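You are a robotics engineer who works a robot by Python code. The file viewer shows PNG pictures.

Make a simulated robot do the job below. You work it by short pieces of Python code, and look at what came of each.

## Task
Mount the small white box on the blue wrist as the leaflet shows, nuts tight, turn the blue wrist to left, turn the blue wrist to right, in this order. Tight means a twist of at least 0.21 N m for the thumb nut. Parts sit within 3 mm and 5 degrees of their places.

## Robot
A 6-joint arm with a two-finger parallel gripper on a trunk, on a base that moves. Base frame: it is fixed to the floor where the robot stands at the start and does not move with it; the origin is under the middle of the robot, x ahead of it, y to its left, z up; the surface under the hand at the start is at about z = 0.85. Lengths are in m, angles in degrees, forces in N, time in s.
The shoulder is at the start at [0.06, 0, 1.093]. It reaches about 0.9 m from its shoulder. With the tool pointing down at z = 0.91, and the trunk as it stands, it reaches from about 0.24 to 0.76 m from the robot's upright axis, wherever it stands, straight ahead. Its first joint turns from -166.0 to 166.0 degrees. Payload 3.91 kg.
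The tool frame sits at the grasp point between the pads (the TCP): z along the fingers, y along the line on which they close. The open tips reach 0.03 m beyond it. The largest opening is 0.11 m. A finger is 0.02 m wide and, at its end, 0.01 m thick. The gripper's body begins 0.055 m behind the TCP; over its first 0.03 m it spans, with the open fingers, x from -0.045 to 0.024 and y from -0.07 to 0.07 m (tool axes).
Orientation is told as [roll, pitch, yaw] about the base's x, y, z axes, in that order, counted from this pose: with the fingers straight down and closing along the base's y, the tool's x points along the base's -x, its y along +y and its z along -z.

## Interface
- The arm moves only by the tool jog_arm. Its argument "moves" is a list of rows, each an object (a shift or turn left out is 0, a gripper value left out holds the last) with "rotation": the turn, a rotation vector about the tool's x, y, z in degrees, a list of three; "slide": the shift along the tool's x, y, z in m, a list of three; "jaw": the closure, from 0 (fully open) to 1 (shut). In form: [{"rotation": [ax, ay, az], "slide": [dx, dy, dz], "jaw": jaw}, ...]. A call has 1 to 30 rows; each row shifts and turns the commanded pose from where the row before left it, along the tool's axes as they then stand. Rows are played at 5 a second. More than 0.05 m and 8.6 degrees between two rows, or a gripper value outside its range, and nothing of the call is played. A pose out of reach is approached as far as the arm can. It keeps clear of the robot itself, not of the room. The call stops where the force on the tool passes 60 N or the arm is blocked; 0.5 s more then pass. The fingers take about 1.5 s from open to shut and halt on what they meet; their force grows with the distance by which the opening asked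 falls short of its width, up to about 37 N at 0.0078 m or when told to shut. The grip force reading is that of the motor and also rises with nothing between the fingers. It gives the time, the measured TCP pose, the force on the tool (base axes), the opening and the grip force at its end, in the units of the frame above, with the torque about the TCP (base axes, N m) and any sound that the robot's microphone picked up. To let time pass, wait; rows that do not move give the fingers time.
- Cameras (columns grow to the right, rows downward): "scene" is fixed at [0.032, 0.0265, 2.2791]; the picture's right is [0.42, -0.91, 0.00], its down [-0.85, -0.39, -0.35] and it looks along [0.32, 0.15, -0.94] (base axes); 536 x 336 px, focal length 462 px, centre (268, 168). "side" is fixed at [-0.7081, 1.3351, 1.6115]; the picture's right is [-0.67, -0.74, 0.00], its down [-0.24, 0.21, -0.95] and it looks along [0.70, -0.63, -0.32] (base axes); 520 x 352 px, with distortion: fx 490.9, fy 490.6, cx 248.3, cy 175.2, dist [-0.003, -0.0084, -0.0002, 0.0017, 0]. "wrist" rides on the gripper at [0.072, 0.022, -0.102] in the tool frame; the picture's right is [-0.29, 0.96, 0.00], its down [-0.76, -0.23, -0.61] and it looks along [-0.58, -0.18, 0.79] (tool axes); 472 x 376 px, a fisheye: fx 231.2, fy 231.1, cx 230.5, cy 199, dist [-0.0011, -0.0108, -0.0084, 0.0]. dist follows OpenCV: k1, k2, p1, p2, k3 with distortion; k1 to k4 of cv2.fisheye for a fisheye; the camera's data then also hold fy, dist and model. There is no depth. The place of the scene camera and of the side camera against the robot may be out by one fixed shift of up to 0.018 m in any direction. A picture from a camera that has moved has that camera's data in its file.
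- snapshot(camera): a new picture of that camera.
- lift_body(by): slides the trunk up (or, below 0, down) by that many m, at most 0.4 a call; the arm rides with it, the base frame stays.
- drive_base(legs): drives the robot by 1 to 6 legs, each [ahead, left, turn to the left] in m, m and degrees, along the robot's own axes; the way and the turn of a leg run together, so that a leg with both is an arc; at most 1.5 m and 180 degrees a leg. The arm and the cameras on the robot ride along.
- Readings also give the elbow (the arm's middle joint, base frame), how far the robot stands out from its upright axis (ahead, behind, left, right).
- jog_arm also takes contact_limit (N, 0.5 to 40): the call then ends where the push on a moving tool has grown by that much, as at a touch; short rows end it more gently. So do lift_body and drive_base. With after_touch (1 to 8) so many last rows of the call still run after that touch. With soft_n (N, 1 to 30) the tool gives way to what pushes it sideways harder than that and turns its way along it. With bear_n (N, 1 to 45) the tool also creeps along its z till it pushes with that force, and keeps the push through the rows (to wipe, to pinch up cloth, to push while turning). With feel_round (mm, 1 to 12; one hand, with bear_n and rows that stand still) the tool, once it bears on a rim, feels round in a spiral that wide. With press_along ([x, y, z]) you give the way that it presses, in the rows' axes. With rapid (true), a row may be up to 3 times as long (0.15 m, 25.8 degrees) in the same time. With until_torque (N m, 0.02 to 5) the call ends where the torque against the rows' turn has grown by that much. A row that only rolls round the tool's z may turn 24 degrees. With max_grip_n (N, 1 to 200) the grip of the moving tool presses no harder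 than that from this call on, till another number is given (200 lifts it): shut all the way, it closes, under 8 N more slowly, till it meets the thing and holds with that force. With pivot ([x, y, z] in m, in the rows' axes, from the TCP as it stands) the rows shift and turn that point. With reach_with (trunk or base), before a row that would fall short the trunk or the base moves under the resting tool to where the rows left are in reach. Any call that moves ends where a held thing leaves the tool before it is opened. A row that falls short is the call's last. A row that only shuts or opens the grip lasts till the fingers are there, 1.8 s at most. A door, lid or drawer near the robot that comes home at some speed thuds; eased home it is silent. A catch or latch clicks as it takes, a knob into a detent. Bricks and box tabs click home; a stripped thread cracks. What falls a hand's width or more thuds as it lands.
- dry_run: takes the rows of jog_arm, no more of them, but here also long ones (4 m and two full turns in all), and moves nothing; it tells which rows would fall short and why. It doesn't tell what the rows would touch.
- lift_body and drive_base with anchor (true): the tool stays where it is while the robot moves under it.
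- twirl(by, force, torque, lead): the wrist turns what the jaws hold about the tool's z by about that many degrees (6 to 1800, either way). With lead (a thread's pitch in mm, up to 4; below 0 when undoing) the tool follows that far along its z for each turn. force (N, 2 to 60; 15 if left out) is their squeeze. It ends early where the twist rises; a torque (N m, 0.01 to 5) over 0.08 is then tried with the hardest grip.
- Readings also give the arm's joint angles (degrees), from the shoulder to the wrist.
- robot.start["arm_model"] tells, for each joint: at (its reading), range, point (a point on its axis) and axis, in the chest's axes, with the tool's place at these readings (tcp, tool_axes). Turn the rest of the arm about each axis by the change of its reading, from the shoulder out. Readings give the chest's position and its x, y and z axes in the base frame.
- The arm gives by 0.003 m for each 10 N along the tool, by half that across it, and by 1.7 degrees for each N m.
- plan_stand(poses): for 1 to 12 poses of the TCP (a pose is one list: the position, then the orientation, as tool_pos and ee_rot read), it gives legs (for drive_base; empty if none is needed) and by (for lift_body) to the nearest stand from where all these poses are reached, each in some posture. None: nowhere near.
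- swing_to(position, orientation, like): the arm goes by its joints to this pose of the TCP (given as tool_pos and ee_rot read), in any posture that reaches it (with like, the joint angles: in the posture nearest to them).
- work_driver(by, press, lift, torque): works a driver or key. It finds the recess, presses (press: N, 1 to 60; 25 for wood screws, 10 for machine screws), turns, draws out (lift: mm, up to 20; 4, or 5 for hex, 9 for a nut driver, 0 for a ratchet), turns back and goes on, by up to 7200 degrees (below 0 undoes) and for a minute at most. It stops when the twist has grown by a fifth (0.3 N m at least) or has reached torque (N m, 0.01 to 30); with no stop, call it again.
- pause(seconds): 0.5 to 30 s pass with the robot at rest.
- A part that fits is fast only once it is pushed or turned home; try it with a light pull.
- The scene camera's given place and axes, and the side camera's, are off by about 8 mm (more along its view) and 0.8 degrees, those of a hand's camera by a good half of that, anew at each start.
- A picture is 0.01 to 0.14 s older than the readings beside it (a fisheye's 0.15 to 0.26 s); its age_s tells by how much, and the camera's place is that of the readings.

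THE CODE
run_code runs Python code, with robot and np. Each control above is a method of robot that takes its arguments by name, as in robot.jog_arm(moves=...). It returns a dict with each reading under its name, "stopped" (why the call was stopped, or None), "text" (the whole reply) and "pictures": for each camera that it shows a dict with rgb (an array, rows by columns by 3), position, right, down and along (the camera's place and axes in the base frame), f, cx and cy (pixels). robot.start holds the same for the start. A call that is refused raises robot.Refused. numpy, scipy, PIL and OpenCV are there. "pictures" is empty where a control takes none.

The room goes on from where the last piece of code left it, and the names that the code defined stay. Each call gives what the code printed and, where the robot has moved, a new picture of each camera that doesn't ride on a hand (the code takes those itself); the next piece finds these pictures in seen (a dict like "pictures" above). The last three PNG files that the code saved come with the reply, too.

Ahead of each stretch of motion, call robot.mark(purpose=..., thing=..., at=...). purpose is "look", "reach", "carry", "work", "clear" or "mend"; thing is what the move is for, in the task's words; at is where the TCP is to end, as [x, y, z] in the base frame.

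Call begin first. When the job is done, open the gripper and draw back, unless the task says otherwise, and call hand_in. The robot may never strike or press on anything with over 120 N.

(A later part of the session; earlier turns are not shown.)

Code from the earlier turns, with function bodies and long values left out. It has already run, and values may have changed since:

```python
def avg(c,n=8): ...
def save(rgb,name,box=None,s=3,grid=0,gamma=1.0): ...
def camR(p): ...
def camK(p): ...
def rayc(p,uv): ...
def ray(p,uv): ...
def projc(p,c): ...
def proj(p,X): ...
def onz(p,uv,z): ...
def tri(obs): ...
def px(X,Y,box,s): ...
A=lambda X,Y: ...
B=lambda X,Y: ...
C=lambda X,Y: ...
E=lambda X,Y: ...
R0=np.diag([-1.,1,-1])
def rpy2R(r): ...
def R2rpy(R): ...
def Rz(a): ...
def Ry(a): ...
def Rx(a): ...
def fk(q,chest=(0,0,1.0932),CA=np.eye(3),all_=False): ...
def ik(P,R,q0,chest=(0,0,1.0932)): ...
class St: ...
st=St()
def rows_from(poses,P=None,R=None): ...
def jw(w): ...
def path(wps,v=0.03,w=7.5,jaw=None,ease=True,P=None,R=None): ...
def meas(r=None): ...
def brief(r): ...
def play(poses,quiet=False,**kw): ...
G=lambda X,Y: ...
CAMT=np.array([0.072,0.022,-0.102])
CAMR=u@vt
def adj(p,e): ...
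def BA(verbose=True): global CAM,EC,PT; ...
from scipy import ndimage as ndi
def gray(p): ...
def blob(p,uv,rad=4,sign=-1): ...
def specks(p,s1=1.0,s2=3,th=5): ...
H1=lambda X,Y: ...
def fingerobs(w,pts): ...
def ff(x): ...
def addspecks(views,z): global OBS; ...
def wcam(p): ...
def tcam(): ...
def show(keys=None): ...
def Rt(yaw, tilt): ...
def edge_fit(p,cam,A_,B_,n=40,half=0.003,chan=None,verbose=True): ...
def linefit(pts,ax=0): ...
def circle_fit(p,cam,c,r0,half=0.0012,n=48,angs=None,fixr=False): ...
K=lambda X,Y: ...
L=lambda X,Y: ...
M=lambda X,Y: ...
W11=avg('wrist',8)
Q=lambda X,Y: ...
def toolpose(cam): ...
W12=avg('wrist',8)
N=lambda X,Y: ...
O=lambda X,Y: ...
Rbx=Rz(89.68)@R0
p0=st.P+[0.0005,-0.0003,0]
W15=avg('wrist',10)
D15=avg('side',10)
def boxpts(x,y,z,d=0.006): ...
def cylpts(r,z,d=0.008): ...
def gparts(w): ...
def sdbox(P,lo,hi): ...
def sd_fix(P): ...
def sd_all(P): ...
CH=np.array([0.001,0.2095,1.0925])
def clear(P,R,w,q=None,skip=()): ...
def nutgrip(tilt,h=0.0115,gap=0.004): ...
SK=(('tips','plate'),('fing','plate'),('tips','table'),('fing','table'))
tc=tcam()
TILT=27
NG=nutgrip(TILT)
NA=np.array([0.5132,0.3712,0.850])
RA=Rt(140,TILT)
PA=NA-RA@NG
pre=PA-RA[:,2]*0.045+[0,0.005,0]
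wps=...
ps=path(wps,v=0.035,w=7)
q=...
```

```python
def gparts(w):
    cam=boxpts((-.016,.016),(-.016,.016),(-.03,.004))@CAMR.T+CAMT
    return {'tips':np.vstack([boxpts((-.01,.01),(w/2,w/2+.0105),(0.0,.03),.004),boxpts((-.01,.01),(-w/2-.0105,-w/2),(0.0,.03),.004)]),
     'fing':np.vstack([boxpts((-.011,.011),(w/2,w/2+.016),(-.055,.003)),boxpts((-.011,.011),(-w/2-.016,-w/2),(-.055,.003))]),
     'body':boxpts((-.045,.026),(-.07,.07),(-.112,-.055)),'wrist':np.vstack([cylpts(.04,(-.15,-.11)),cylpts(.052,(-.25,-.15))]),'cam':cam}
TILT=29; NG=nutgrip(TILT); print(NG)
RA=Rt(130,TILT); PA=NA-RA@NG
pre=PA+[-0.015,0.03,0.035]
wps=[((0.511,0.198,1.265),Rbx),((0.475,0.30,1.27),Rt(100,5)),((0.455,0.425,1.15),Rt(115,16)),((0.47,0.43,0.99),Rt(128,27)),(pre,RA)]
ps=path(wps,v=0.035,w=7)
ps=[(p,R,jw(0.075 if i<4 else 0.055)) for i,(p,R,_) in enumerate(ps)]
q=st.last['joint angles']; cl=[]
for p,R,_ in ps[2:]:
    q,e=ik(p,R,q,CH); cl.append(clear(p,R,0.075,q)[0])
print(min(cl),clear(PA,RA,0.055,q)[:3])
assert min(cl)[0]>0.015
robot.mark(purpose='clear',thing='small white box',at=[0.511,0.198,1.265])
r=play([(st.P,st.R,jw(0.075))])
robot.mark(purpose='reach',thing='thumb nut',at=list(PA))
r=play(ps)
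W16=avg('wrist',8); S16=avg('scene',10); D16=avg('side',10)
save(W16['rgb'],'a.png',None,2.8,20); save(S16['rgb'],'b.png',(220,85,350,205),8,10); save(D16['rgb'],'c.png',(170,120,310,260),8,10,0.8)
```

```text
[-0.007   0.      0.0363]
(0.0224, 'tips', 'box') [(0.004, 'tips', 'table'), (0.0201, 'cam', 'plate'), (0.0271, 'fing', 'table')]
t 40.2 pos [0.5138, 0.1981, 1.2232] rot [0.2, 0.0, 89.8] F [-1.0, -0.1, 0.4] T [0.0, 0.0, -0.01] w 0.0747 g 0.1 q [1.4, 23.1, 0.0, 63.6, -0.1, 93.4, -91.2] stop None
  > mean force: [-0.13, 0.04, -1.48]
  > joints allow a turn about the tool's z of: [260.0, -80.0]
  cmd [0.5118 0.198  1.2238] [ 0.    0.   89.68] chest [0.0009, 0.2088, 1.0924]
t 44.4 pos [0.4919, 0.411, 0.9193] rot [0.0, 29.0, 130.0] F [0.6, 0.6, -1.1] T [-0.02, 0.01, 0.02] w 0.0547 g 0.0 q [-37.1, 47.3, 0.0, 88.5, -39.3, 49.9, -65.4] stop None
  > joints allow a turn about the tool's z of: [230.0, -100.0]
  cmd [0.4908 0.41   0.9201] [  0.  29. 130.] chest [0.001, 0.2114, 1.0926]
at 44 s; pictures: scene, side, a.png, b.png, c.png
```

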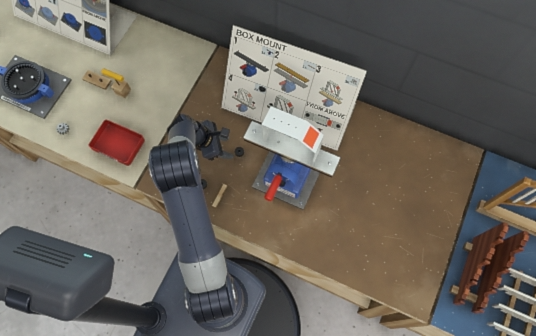

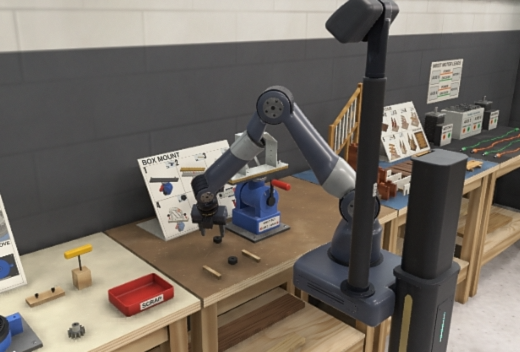

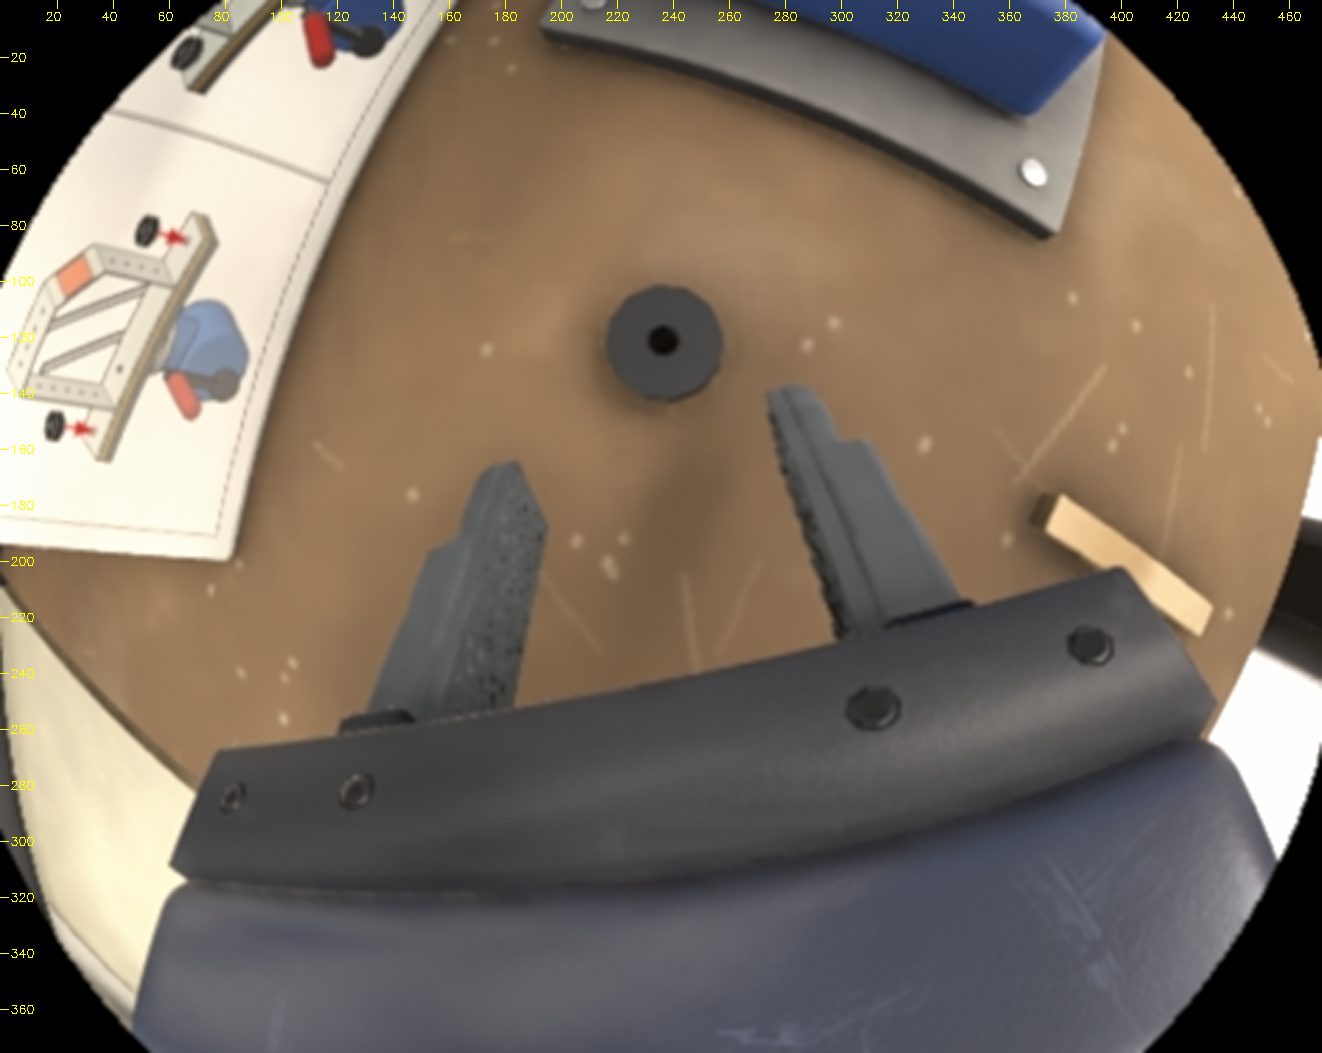

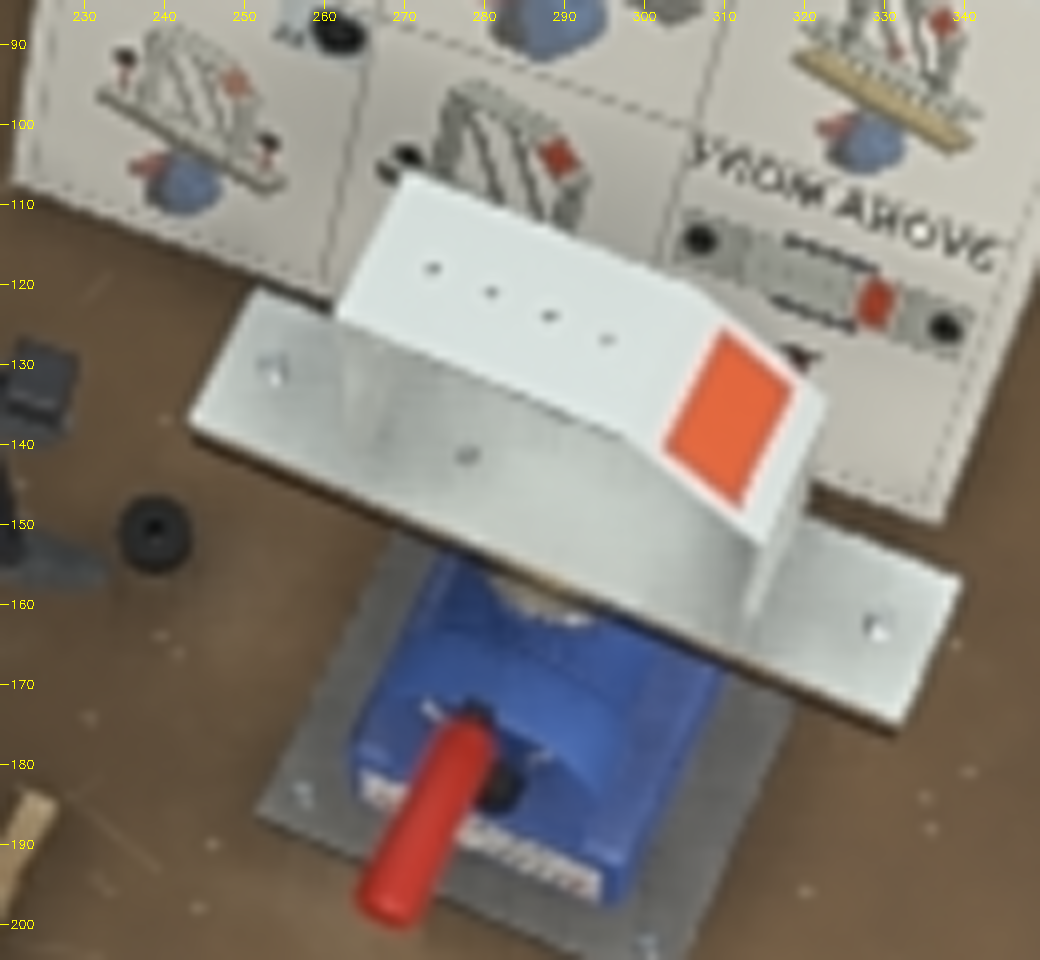

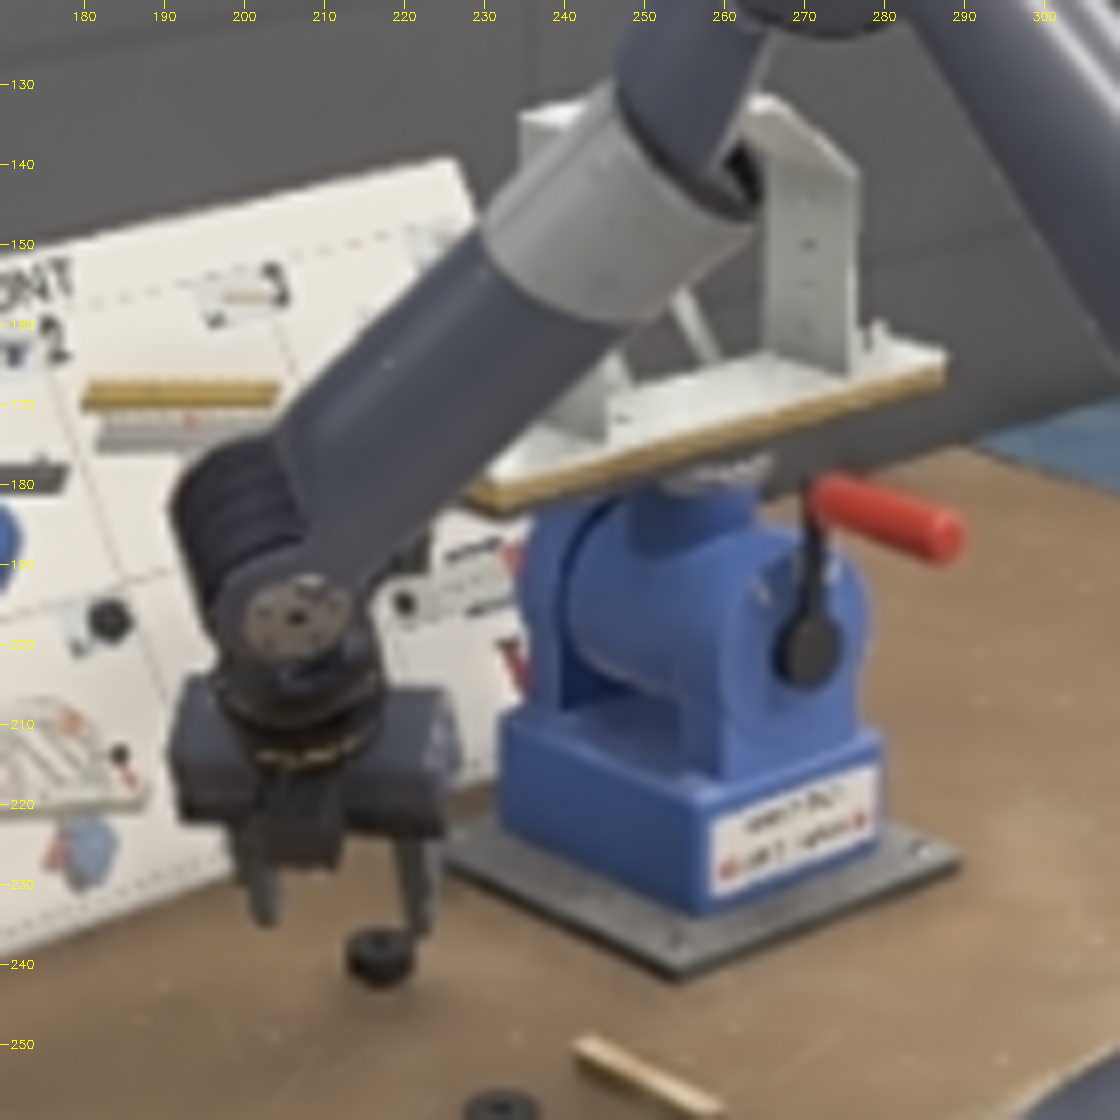

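```python
def poly(p,cam,c,r0=0.0148,half=0.003,verbose=True):
    rgb=np.asarray(p['rgb'],float); A_=np.radians(np.arange(0,360,3)); rs=[]
    for a in A_:
        d=np.array([np.cos(a),np.sin(a),0]); ts=r0+np.linspace(-half,half,61); uv=proj(cam,c+ts[:,None]*d)
        v=np.stack([ndi.map_coordinates(rgb[...,k],[uv[:,1],uv[:,0]],order=3) for k in range(3)],1)
        g=np.linalg.norm(ndi.gaussian_filter1d(v,2,axis=0,order=1,mode='nearest'),axis=1); w=np.clip(g-.5*g.max(),0,None); rs.append(w@ts/w.sum())
    rs=np.array(rs)
    for n in (1,8,10,12,14,16):
        z=np.mean((rs-rs.mean())*np.exp(1j*n*A_))*2; print(n,'amp mm %.3f'%(abs(z)*1000),'corner at %.1f'%(np.degrees(np.angle(z))/n))
    print(rs.mean())
c=wcam(W16); uv=blob(W16,(236.5,121),8)
print(tri([(c,uv),(wcam(W12),blob(W12,Q(157,315),4)),(CAM['W11'],blob(W11,Q(238,296),3))]))
cN=onz(c,uv,0.8705); print(cN,circle_fit(W16,c,cN,0.0038)); poly(W16,c,cN)
Pt,Rt_=toolpose(c); print(Pt,R2rpy(Rt_))
save(W16['rgb'],'a.png',(200,85,275,160),12,10,0.7); save(W12['rgb'],'b.png',(35,85,95,140),14,10,0.6);save(W16['rgb'],'c.png',(0,0,150,180),6,0)
```

```text
(array([0.5139, 0.3723, 0.8711]), [array([-0.3, -0.5]), array([-0.5, -0.5]), array([0.5, 0.1])])
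[0.5136 0.3725 0.8705] (array([0.5136, 0.3724, 0.8705]), np.float64(0.003910383962921693), np.float64(0.04911838445960252))
1 amp mm 0.556 corner at 144.3
8 amp mm 0.058 corner at -15.1
10 amp mm 0.040 corner at -16.6
12 amp mm 0.163 corner at 1.9
14 amp mm 0.075 corner at -5.7
16 amp mm 0.023 corner at 1.5
0.015587182784150616
[0.4915 0.4113 0.9211] [  0.0091  29.0347 129.7712]
at 44 s; pictures: a.png, b.png, c.png
```

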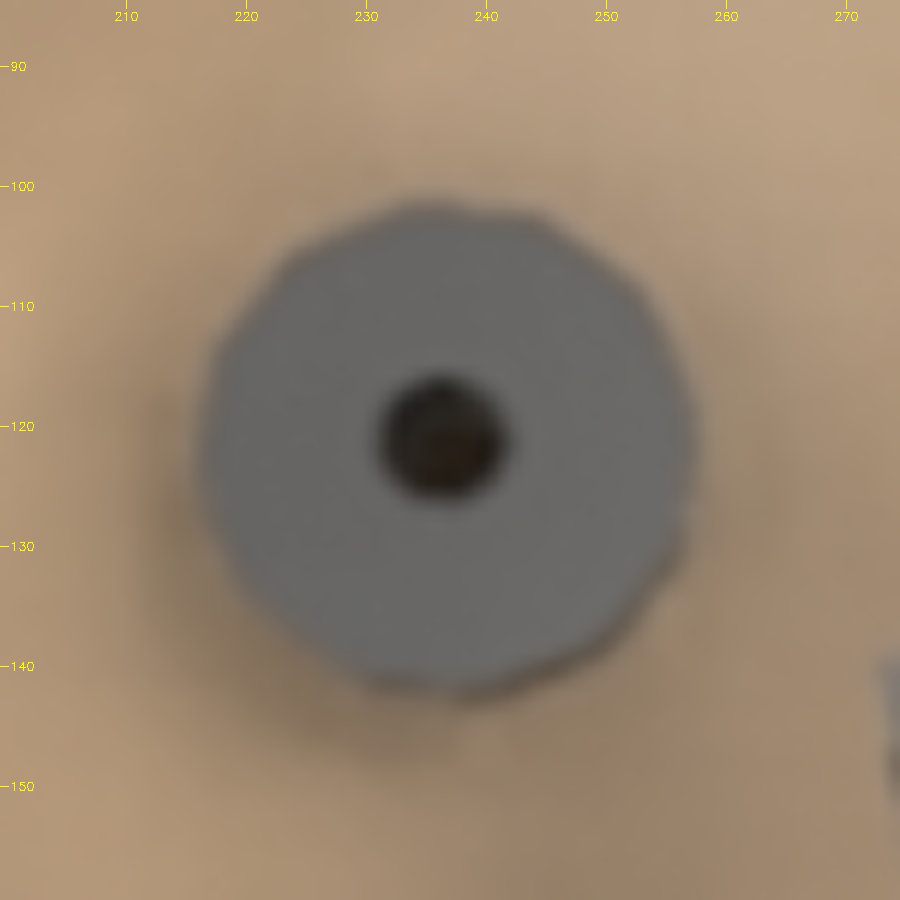

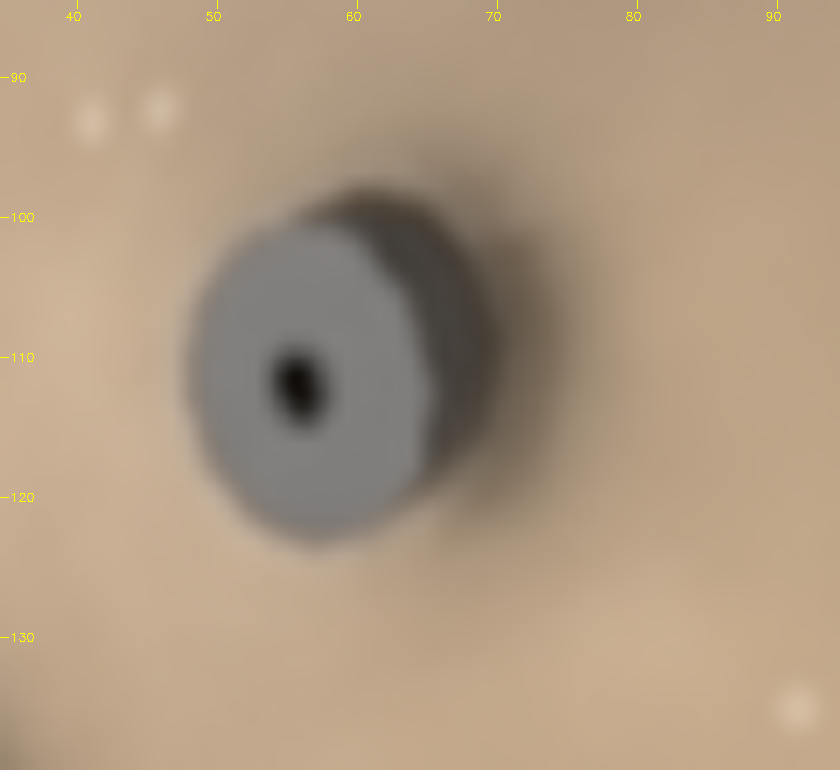

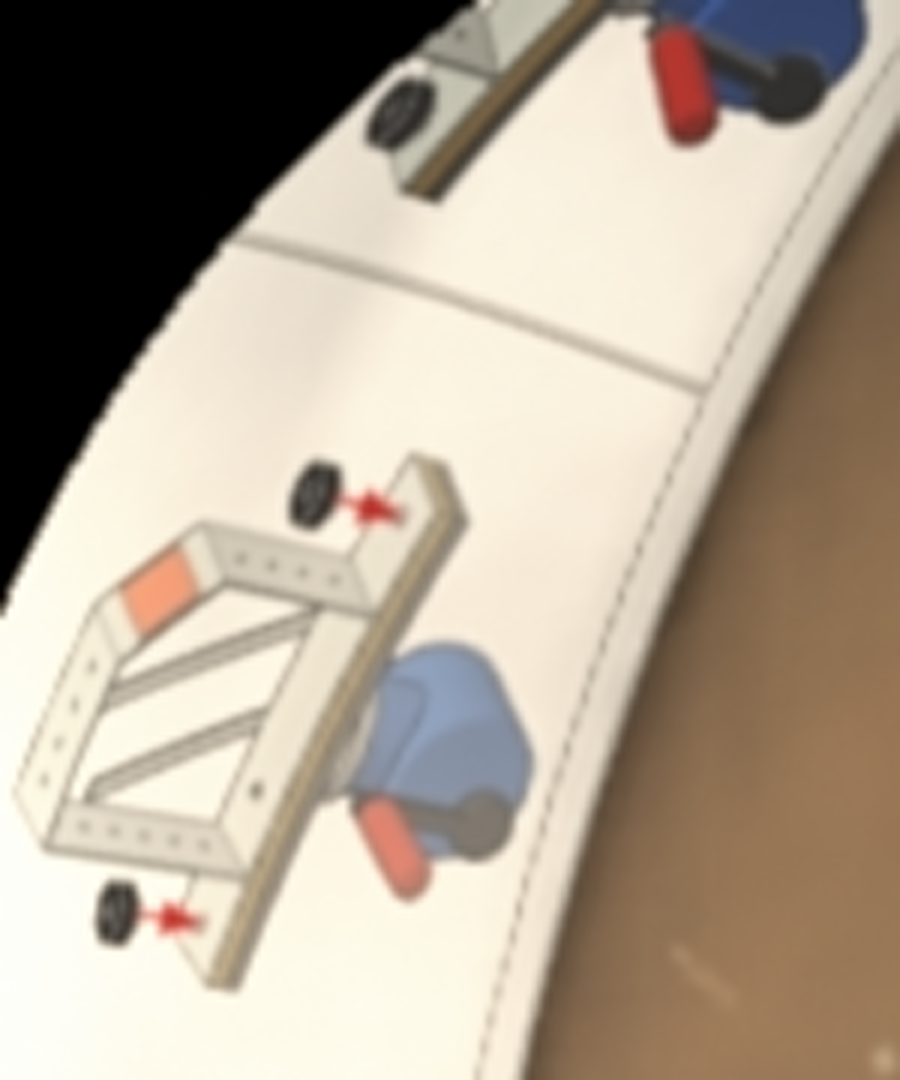

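```python
NG=nutgrip(TILT,h=0.011,gap=0.0028)
RA=Rt(136,TILT); st.P=np.array([0.4915,0.4113,0.9203]); PA=np.array([0.5136,0.3724,0.850])-RA@NG
print(clear(PA,RA,0.05)[:3])
r=play(path([(PA+[-0.002,0.003,0.012],RA),(PA,RA)],v=0.018,jaw=jw(0.048))+[(PA,RA,None),(PA,RA,1.0)])
W17=avg('wrist',8); save(W17['rgb'],'a.png',(150,100,310,230),7,10,0.8)
c=wcam(W17); print(toolpose(c)[0])
```

```text
[(0.0028, 'tips', 'table'), (0.0212, 'cam', 'plate'), (0.0259, 'fing', 'table')]
t 46.3 pos [0.5045, 0.378, 0.8837] rot [-0.1, 28.8, 135.9] F [0.4, -0.7, 2.3] T [-0.02, -0.04, 0.01] w 0.0297 g 37.2 q [-32.5, 50.2, 0.0, 92.1, -46.6, 40.2, -66.4] stop None
  > mean force: [0.24, 0.19, 0.64]
  > joints allow a turn about the tool's z of: [240.0, -100.0]
  cmd [0.5057 0.38   0.8839] [  0.  29. 136.] chest [0.0009, 0.2112, 1.0927]
[0.5044 0.3783 0.8843]
at 46 s; pictures: scene, side, a.png
```

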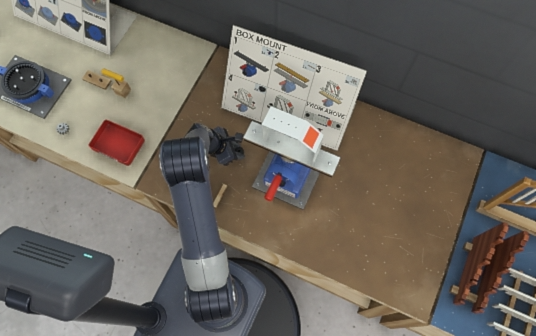

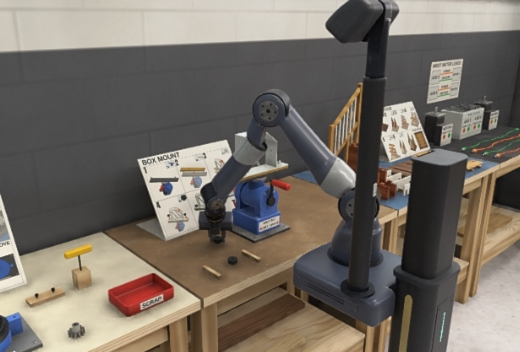

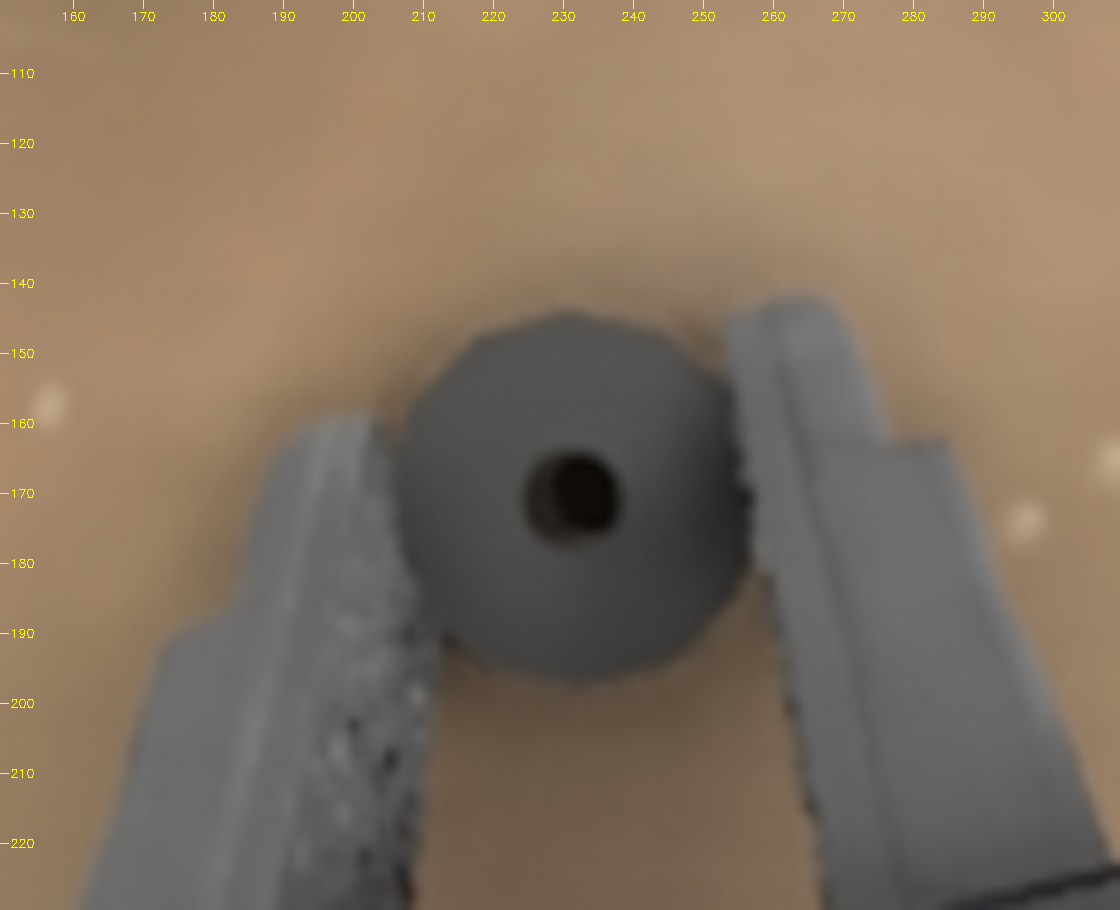

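```python
def lcam():
    t=tcam(); q=dict(t); M_=Ry(TILT); q['position']=M_@t['position']; q['right'],q['down'],q['along']=(M_@camR(t)).T; return q
lc=lcam(); print(lc['position'])
nh,rr,_=circle_fit(W17,lc,onz(lc,(231.3,170.5),0.0135),0.0039); print(nh,rr)
NBL=np.array([nh[0],nh[1],0.034])       # nut bottom centre, level frame
def npose(N,yaw): # pose that puts the nut's bottom centre at N
    return np.array(N)-Rz(yaw)@R0@NBL, Rt(yaw,TILT)
SL=np.array([0.5109,0.306,1.0927])
st.P=np.array([0.5045,0.3783,0.884])
tgt=npose(SL+[-0.018,0.016,0.008],150)
wps=[(st.P+[-0.012,0.02,0.03],RA),((0.47,0.42,1.0),Rt(140,TILT)),((0.465,0.385,1.12),Rt(147,TILT)),tgt]
ps=path(wps,v=0.033)
q=st.last['joint angles']; cl=[]
for p,R,_ in ps[1:]:
    q,e=ik(p,R,q,CH); cl.append(clear(p,R,0.03,q,(('tips','table'),))[0])
print(min(cl),q)
for yw in (150,90,30):
    for z in (1.0785,1.093): p,R=npose([*SL[:2],z],yw); q,e=ik(p,R,q,CH); print(yw,np.round(q),clear(p,R,0.04,q,SK)[:3])
assert min(cl)[0]>0.012
robot.mark(purpose='carry',thing='thumb nut',at=list(npose(SL,150)[0]))
r=play(ps)
W18=avg('wrist',8); save(W18['rgb'],'a.png',(130,60,330,230),6,10,1.0); D18=avg('side',10); save(D18['rgb'],'c.png',(190,110,300,200),10,10,0.8)
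c=wcam(W18); print(toolpose(c)[0],proj(c,SL))
```

```text
[ 0.0104  0.0181 -0.1175]
[ 0.0097 -0.      0.0135] 0.003954586021763288
(0.0148, 'cam', 'plate') [ -26.3931   15.5699    0.       93.3737  -28.6203   57.4856 -110.8919]
150 [ -23.   19.    0.   94.  -29.   53. -112.] [(0.0063, 'tips', 'box'), (0.0076, 'fing', 'box'), (0.0086, 'body', 'box')]
150 [ -23.   17.    0.   92.  -28.   55. -114.] [(0.0063, 'tips', 'box'), (0.0076, 'fing', 'box'), (0.0086, 'body', 'box')]
90 [-25.  34.   0.  71. -26.  88. -61.] [(0.0241, 'cam', 'box'), (0.0259, 'tips', 'box'), (0.0381, 'fing', 'box')]
90 [-25.  33.   0.  70. -26.  90. -62.] [(0.0259, 'tips', 'box'), (0.036, 'cam', 'box'), (0.0381, 'fing', 'box')]
30 [-16.  45.   0.  53.  -7. 110. -15.] [(0.0063, 'tips', 'box'), (0.0076, 'fing', 'box'), (0.0084, 'body', 'box')]
30 [-16.  45.   0.  52.  -7. 112. -16.] [(0.0063, 'tips', 'box'), (0.0076, 'fing', 'box'), (0.0084, 'body', 'box')]
t 49.2 pos [0.4852, 0.3277, 1.1352] rot [-0.1, 29.0, 149.8] F [0.1, 0.3, 0.0] T [0.0, 0.01, -0.01] w 0.0297 g 37.5 q [-26.3, 15.7, 0.0, 93.1, -28.4, 57.6, -110.9] stop None
  > joints allow a turn about the tool's z of: [280.0, -60.0]
  cmd [0.4845 0.3268 1.1347] [  0.  29. 150.] chest [0.0006, 0.211, 1.0926]
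[0.4853 0.3279 1.1361] [236.7879 134.5082]
at 49 s; pictures: scene, side, a.png, c.png
```

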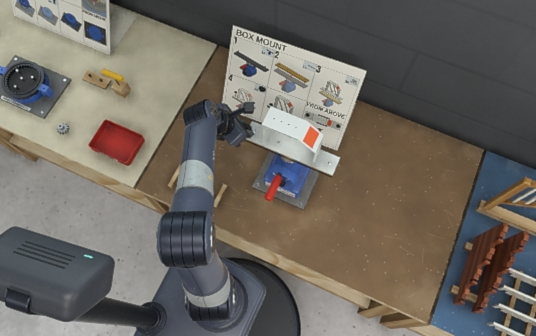

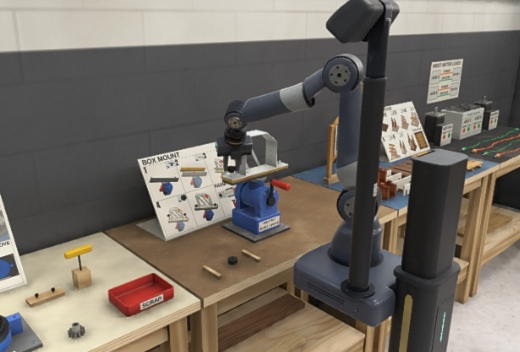

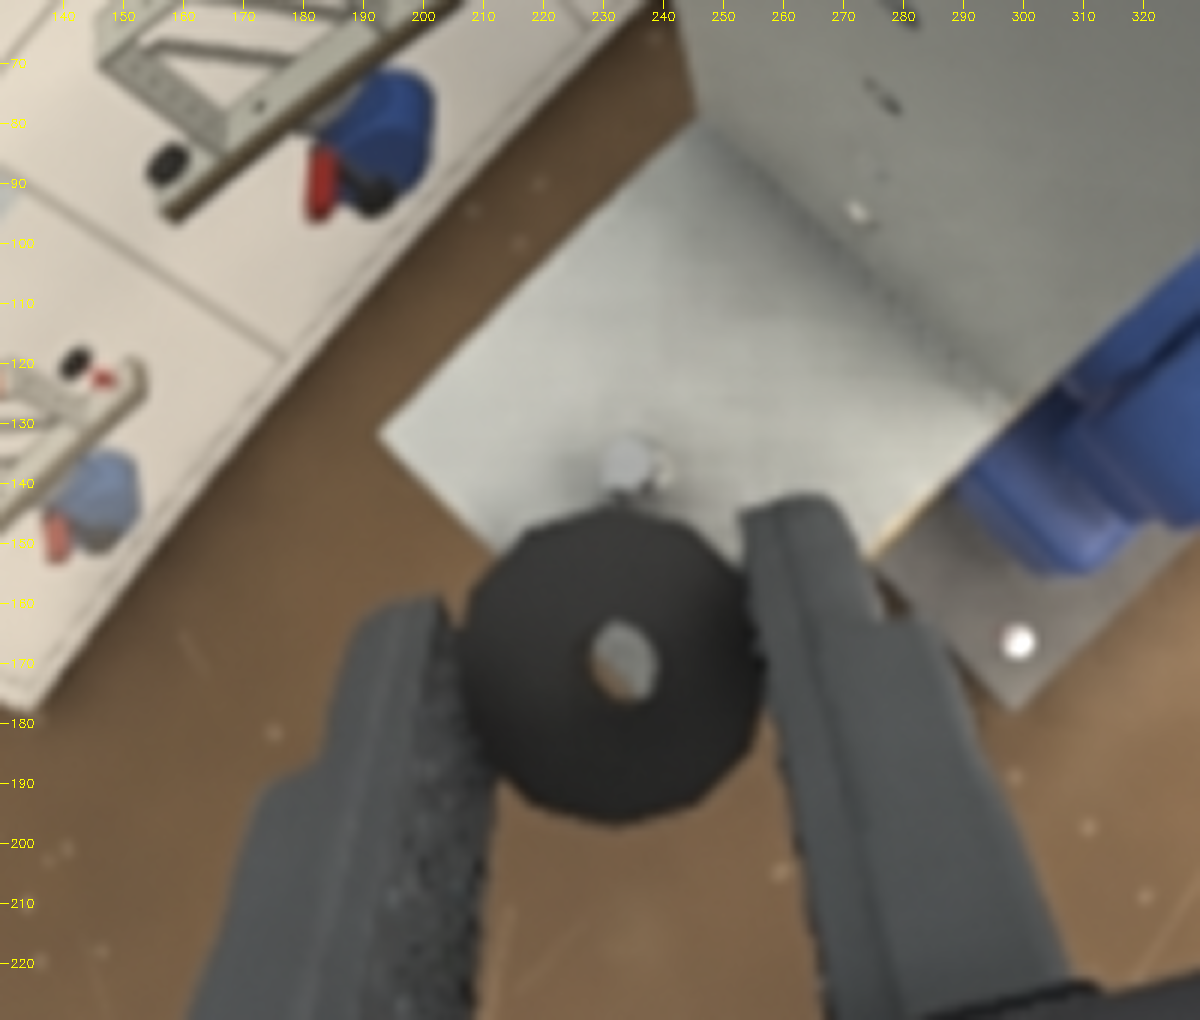

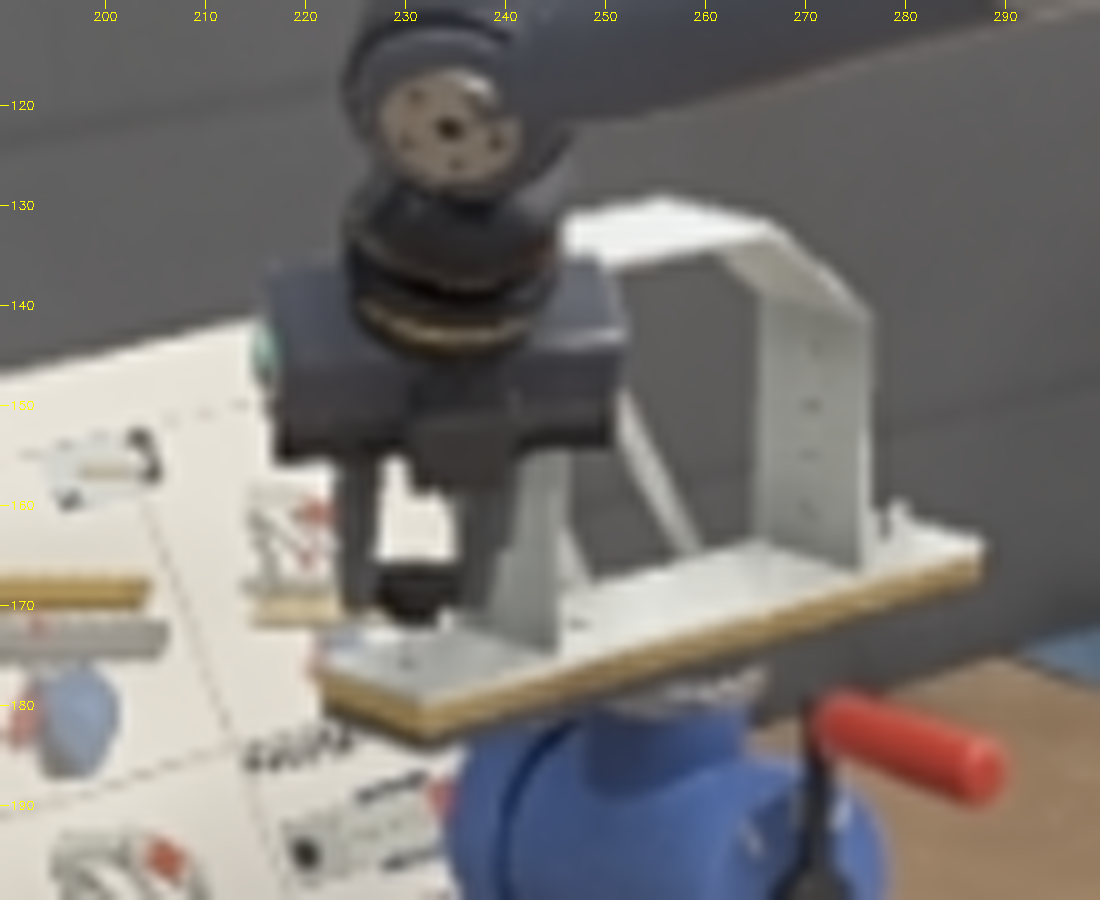

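```python
zs=1.1355-1.0927
sl,rs,md=circle_fit(W18,lc,onz(lc,(234,137),zs),0.003,half=0.0008,fixr=True); print(sl,md,onz(lc,(234,137),zs))
nh2=circle_fit(W18,lc,nh,0.0152,half=0.0015,angs=list(range(-55,56,5))+list(range(125,236,5))); print(nh2,circle_fit(W17,lc,nh,0.0152,half=0.0015,angs=list(range(-55,56,5))+list(range(125,236,5))))
for uv in [(245.5,79),(300,126),(192,131.5)]: print('wall/corner',Rz(150)@R0@(onz(lc,uv,1.1355-1.0785)-sl))
d=Rz(150)@R0@(sl-NBL); print(d)
tg=st.P+d+[0,0,0.002]
r=play(path([(tg,st.R)],v=0.015))
W19=avg('wrist',12); save(W19['rgb'],'a.png',(190,130,275,210),12,10,0.6); D19=avg('side',10); save(D19['rgb'],'c.png',(190,110,300,200),10,10,0.8)
print(proj(lc,NBL),proj(lc,NBL+[0,0,0.002]),toolpose(wcam(W19))[0])
```

```text
[0.032  0.0036 0.0428] 0.18497360865977705 [0.032  0.0038 0.0428]
(array([0.0097, 0.0001, 0.0135]), np.float64(0.015189362802139445), np.float64(0.11309408963725703)) (array([0.0096, 0.0001, 0.0135]), np.float64(0.015277130128219352), np.float64(0.14714749916265332))
wall/corner [ 0.029  -0.0392 -0.0142]
wall/corner [-0.0265 -0.042  -0.0142]
wall/corner [ 0.0291  0.0198 -0.0142]
[ 0.0175 -0.0143 -0.0088]
t 50.6 pos [0.5013, 0.3129, 1.127] rot [-0.1, 29.0, 149.8] F [-0.3, 0.6, 0.0] T [-0.03, 0.0, 0.04] w 0.0297 g 37.1 q [-23.3, 17.5, 0.0, 92.1, -28.1, 55.5, -113.4] stop None
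  > joints allow a turn about the tool's z of: [280.0, -60.0]
  cmd [0.5021 0.3125 1.1279] [  0.  29. 150.] chest [0.0006, 0.2109, 1.0926]
[235.2454 169.6123] [235.5875 169.5104] [0.5021 0.3131 1.1297]
at 51 s; pictures: scene, side, a.png, c.png
```

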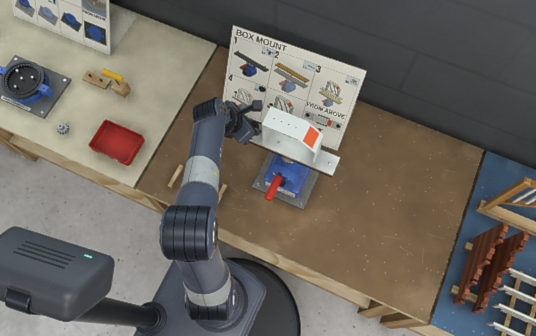

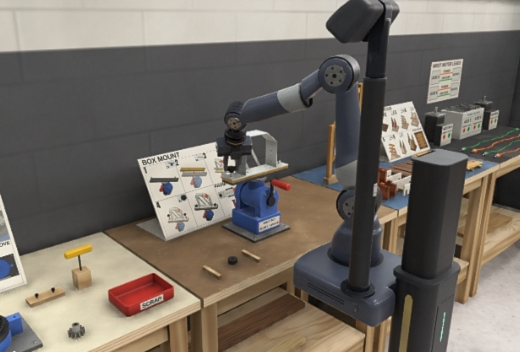

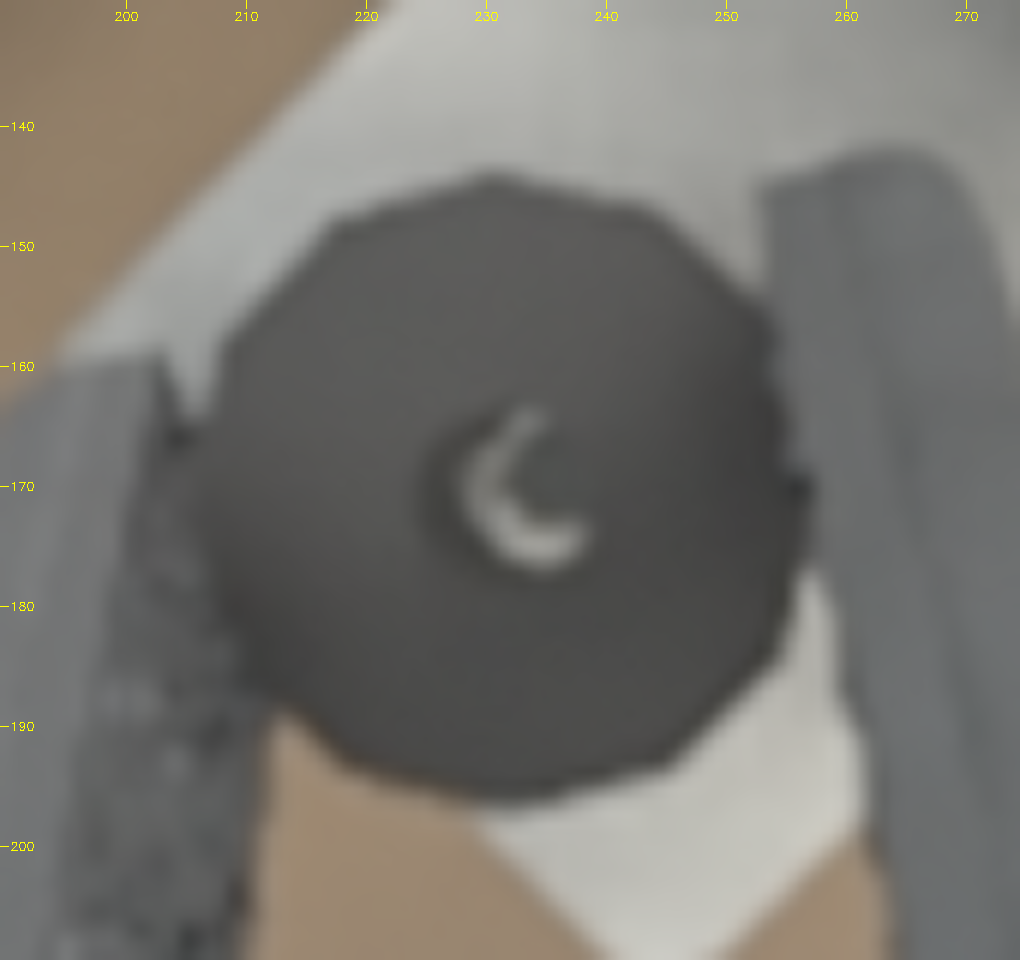

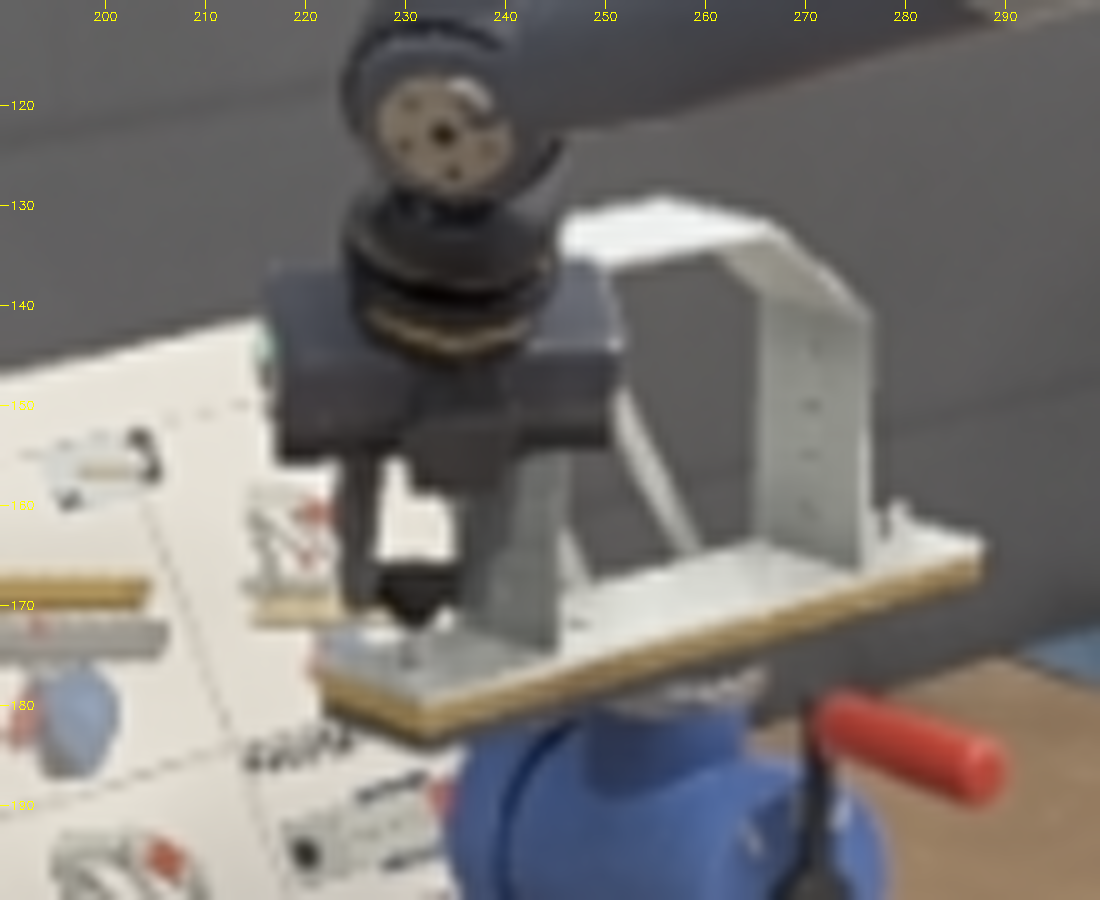

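```python
dl=onz(lc,(236.2,168.4),0.036)-onz(lc,(235.1,169.7),0.036); print(dl)
p0=st.P+Rz(150)@R0@dl; R150=Rt(150,TILT)
ps=[(p0-[0,0,dz],R150) for dz in np.arange(0.0005,0.0171,0.0015)]
r=play(ps,contact_limit=4)
W20=avg('wrist',12); save(W20['rgb'],'a.png',(190,130,275,210),12,10,0.6); D20=avg('side',10); save(D20['rgb'],'c.png',(190,110,300,200),10,10,0.8)
print(toolpose(wcam(W20))[0])
```

```text
[0.0007 0.0009 0.    ]
t 53.2 pos [0.502, 0.3137, 1.1173] rot [-0.1, 29.0, 149.8] F [-0.4, 3.1, -1.7] T [0.08, -0.01, 0.0] w 0.0296 g 36.8 q [-23.1, 18.2, 0.0, 93.3, -28.5, 53.7, -112.7] stop stopped in row 10: the force on the tool changed by as much as was asked; the commanded pose now lies on the row's line, as far along as the tool got
  > joints allow a turn about the tool's z of: [280.0, -60.0]
  > stopped in row 10: the force on the tool changed by as much as was asked; the commanded pose now lies on the row's line, as far along as the tool got
  cmd [0.502  0.3137 1.1173] [ -0.1  29.  149.8] chest [0.0007, 0.2112, 1.0926]
[0.5025 0.3122 1.1181]
at 53 s; pictures: scene, side, a.png, c.png
```

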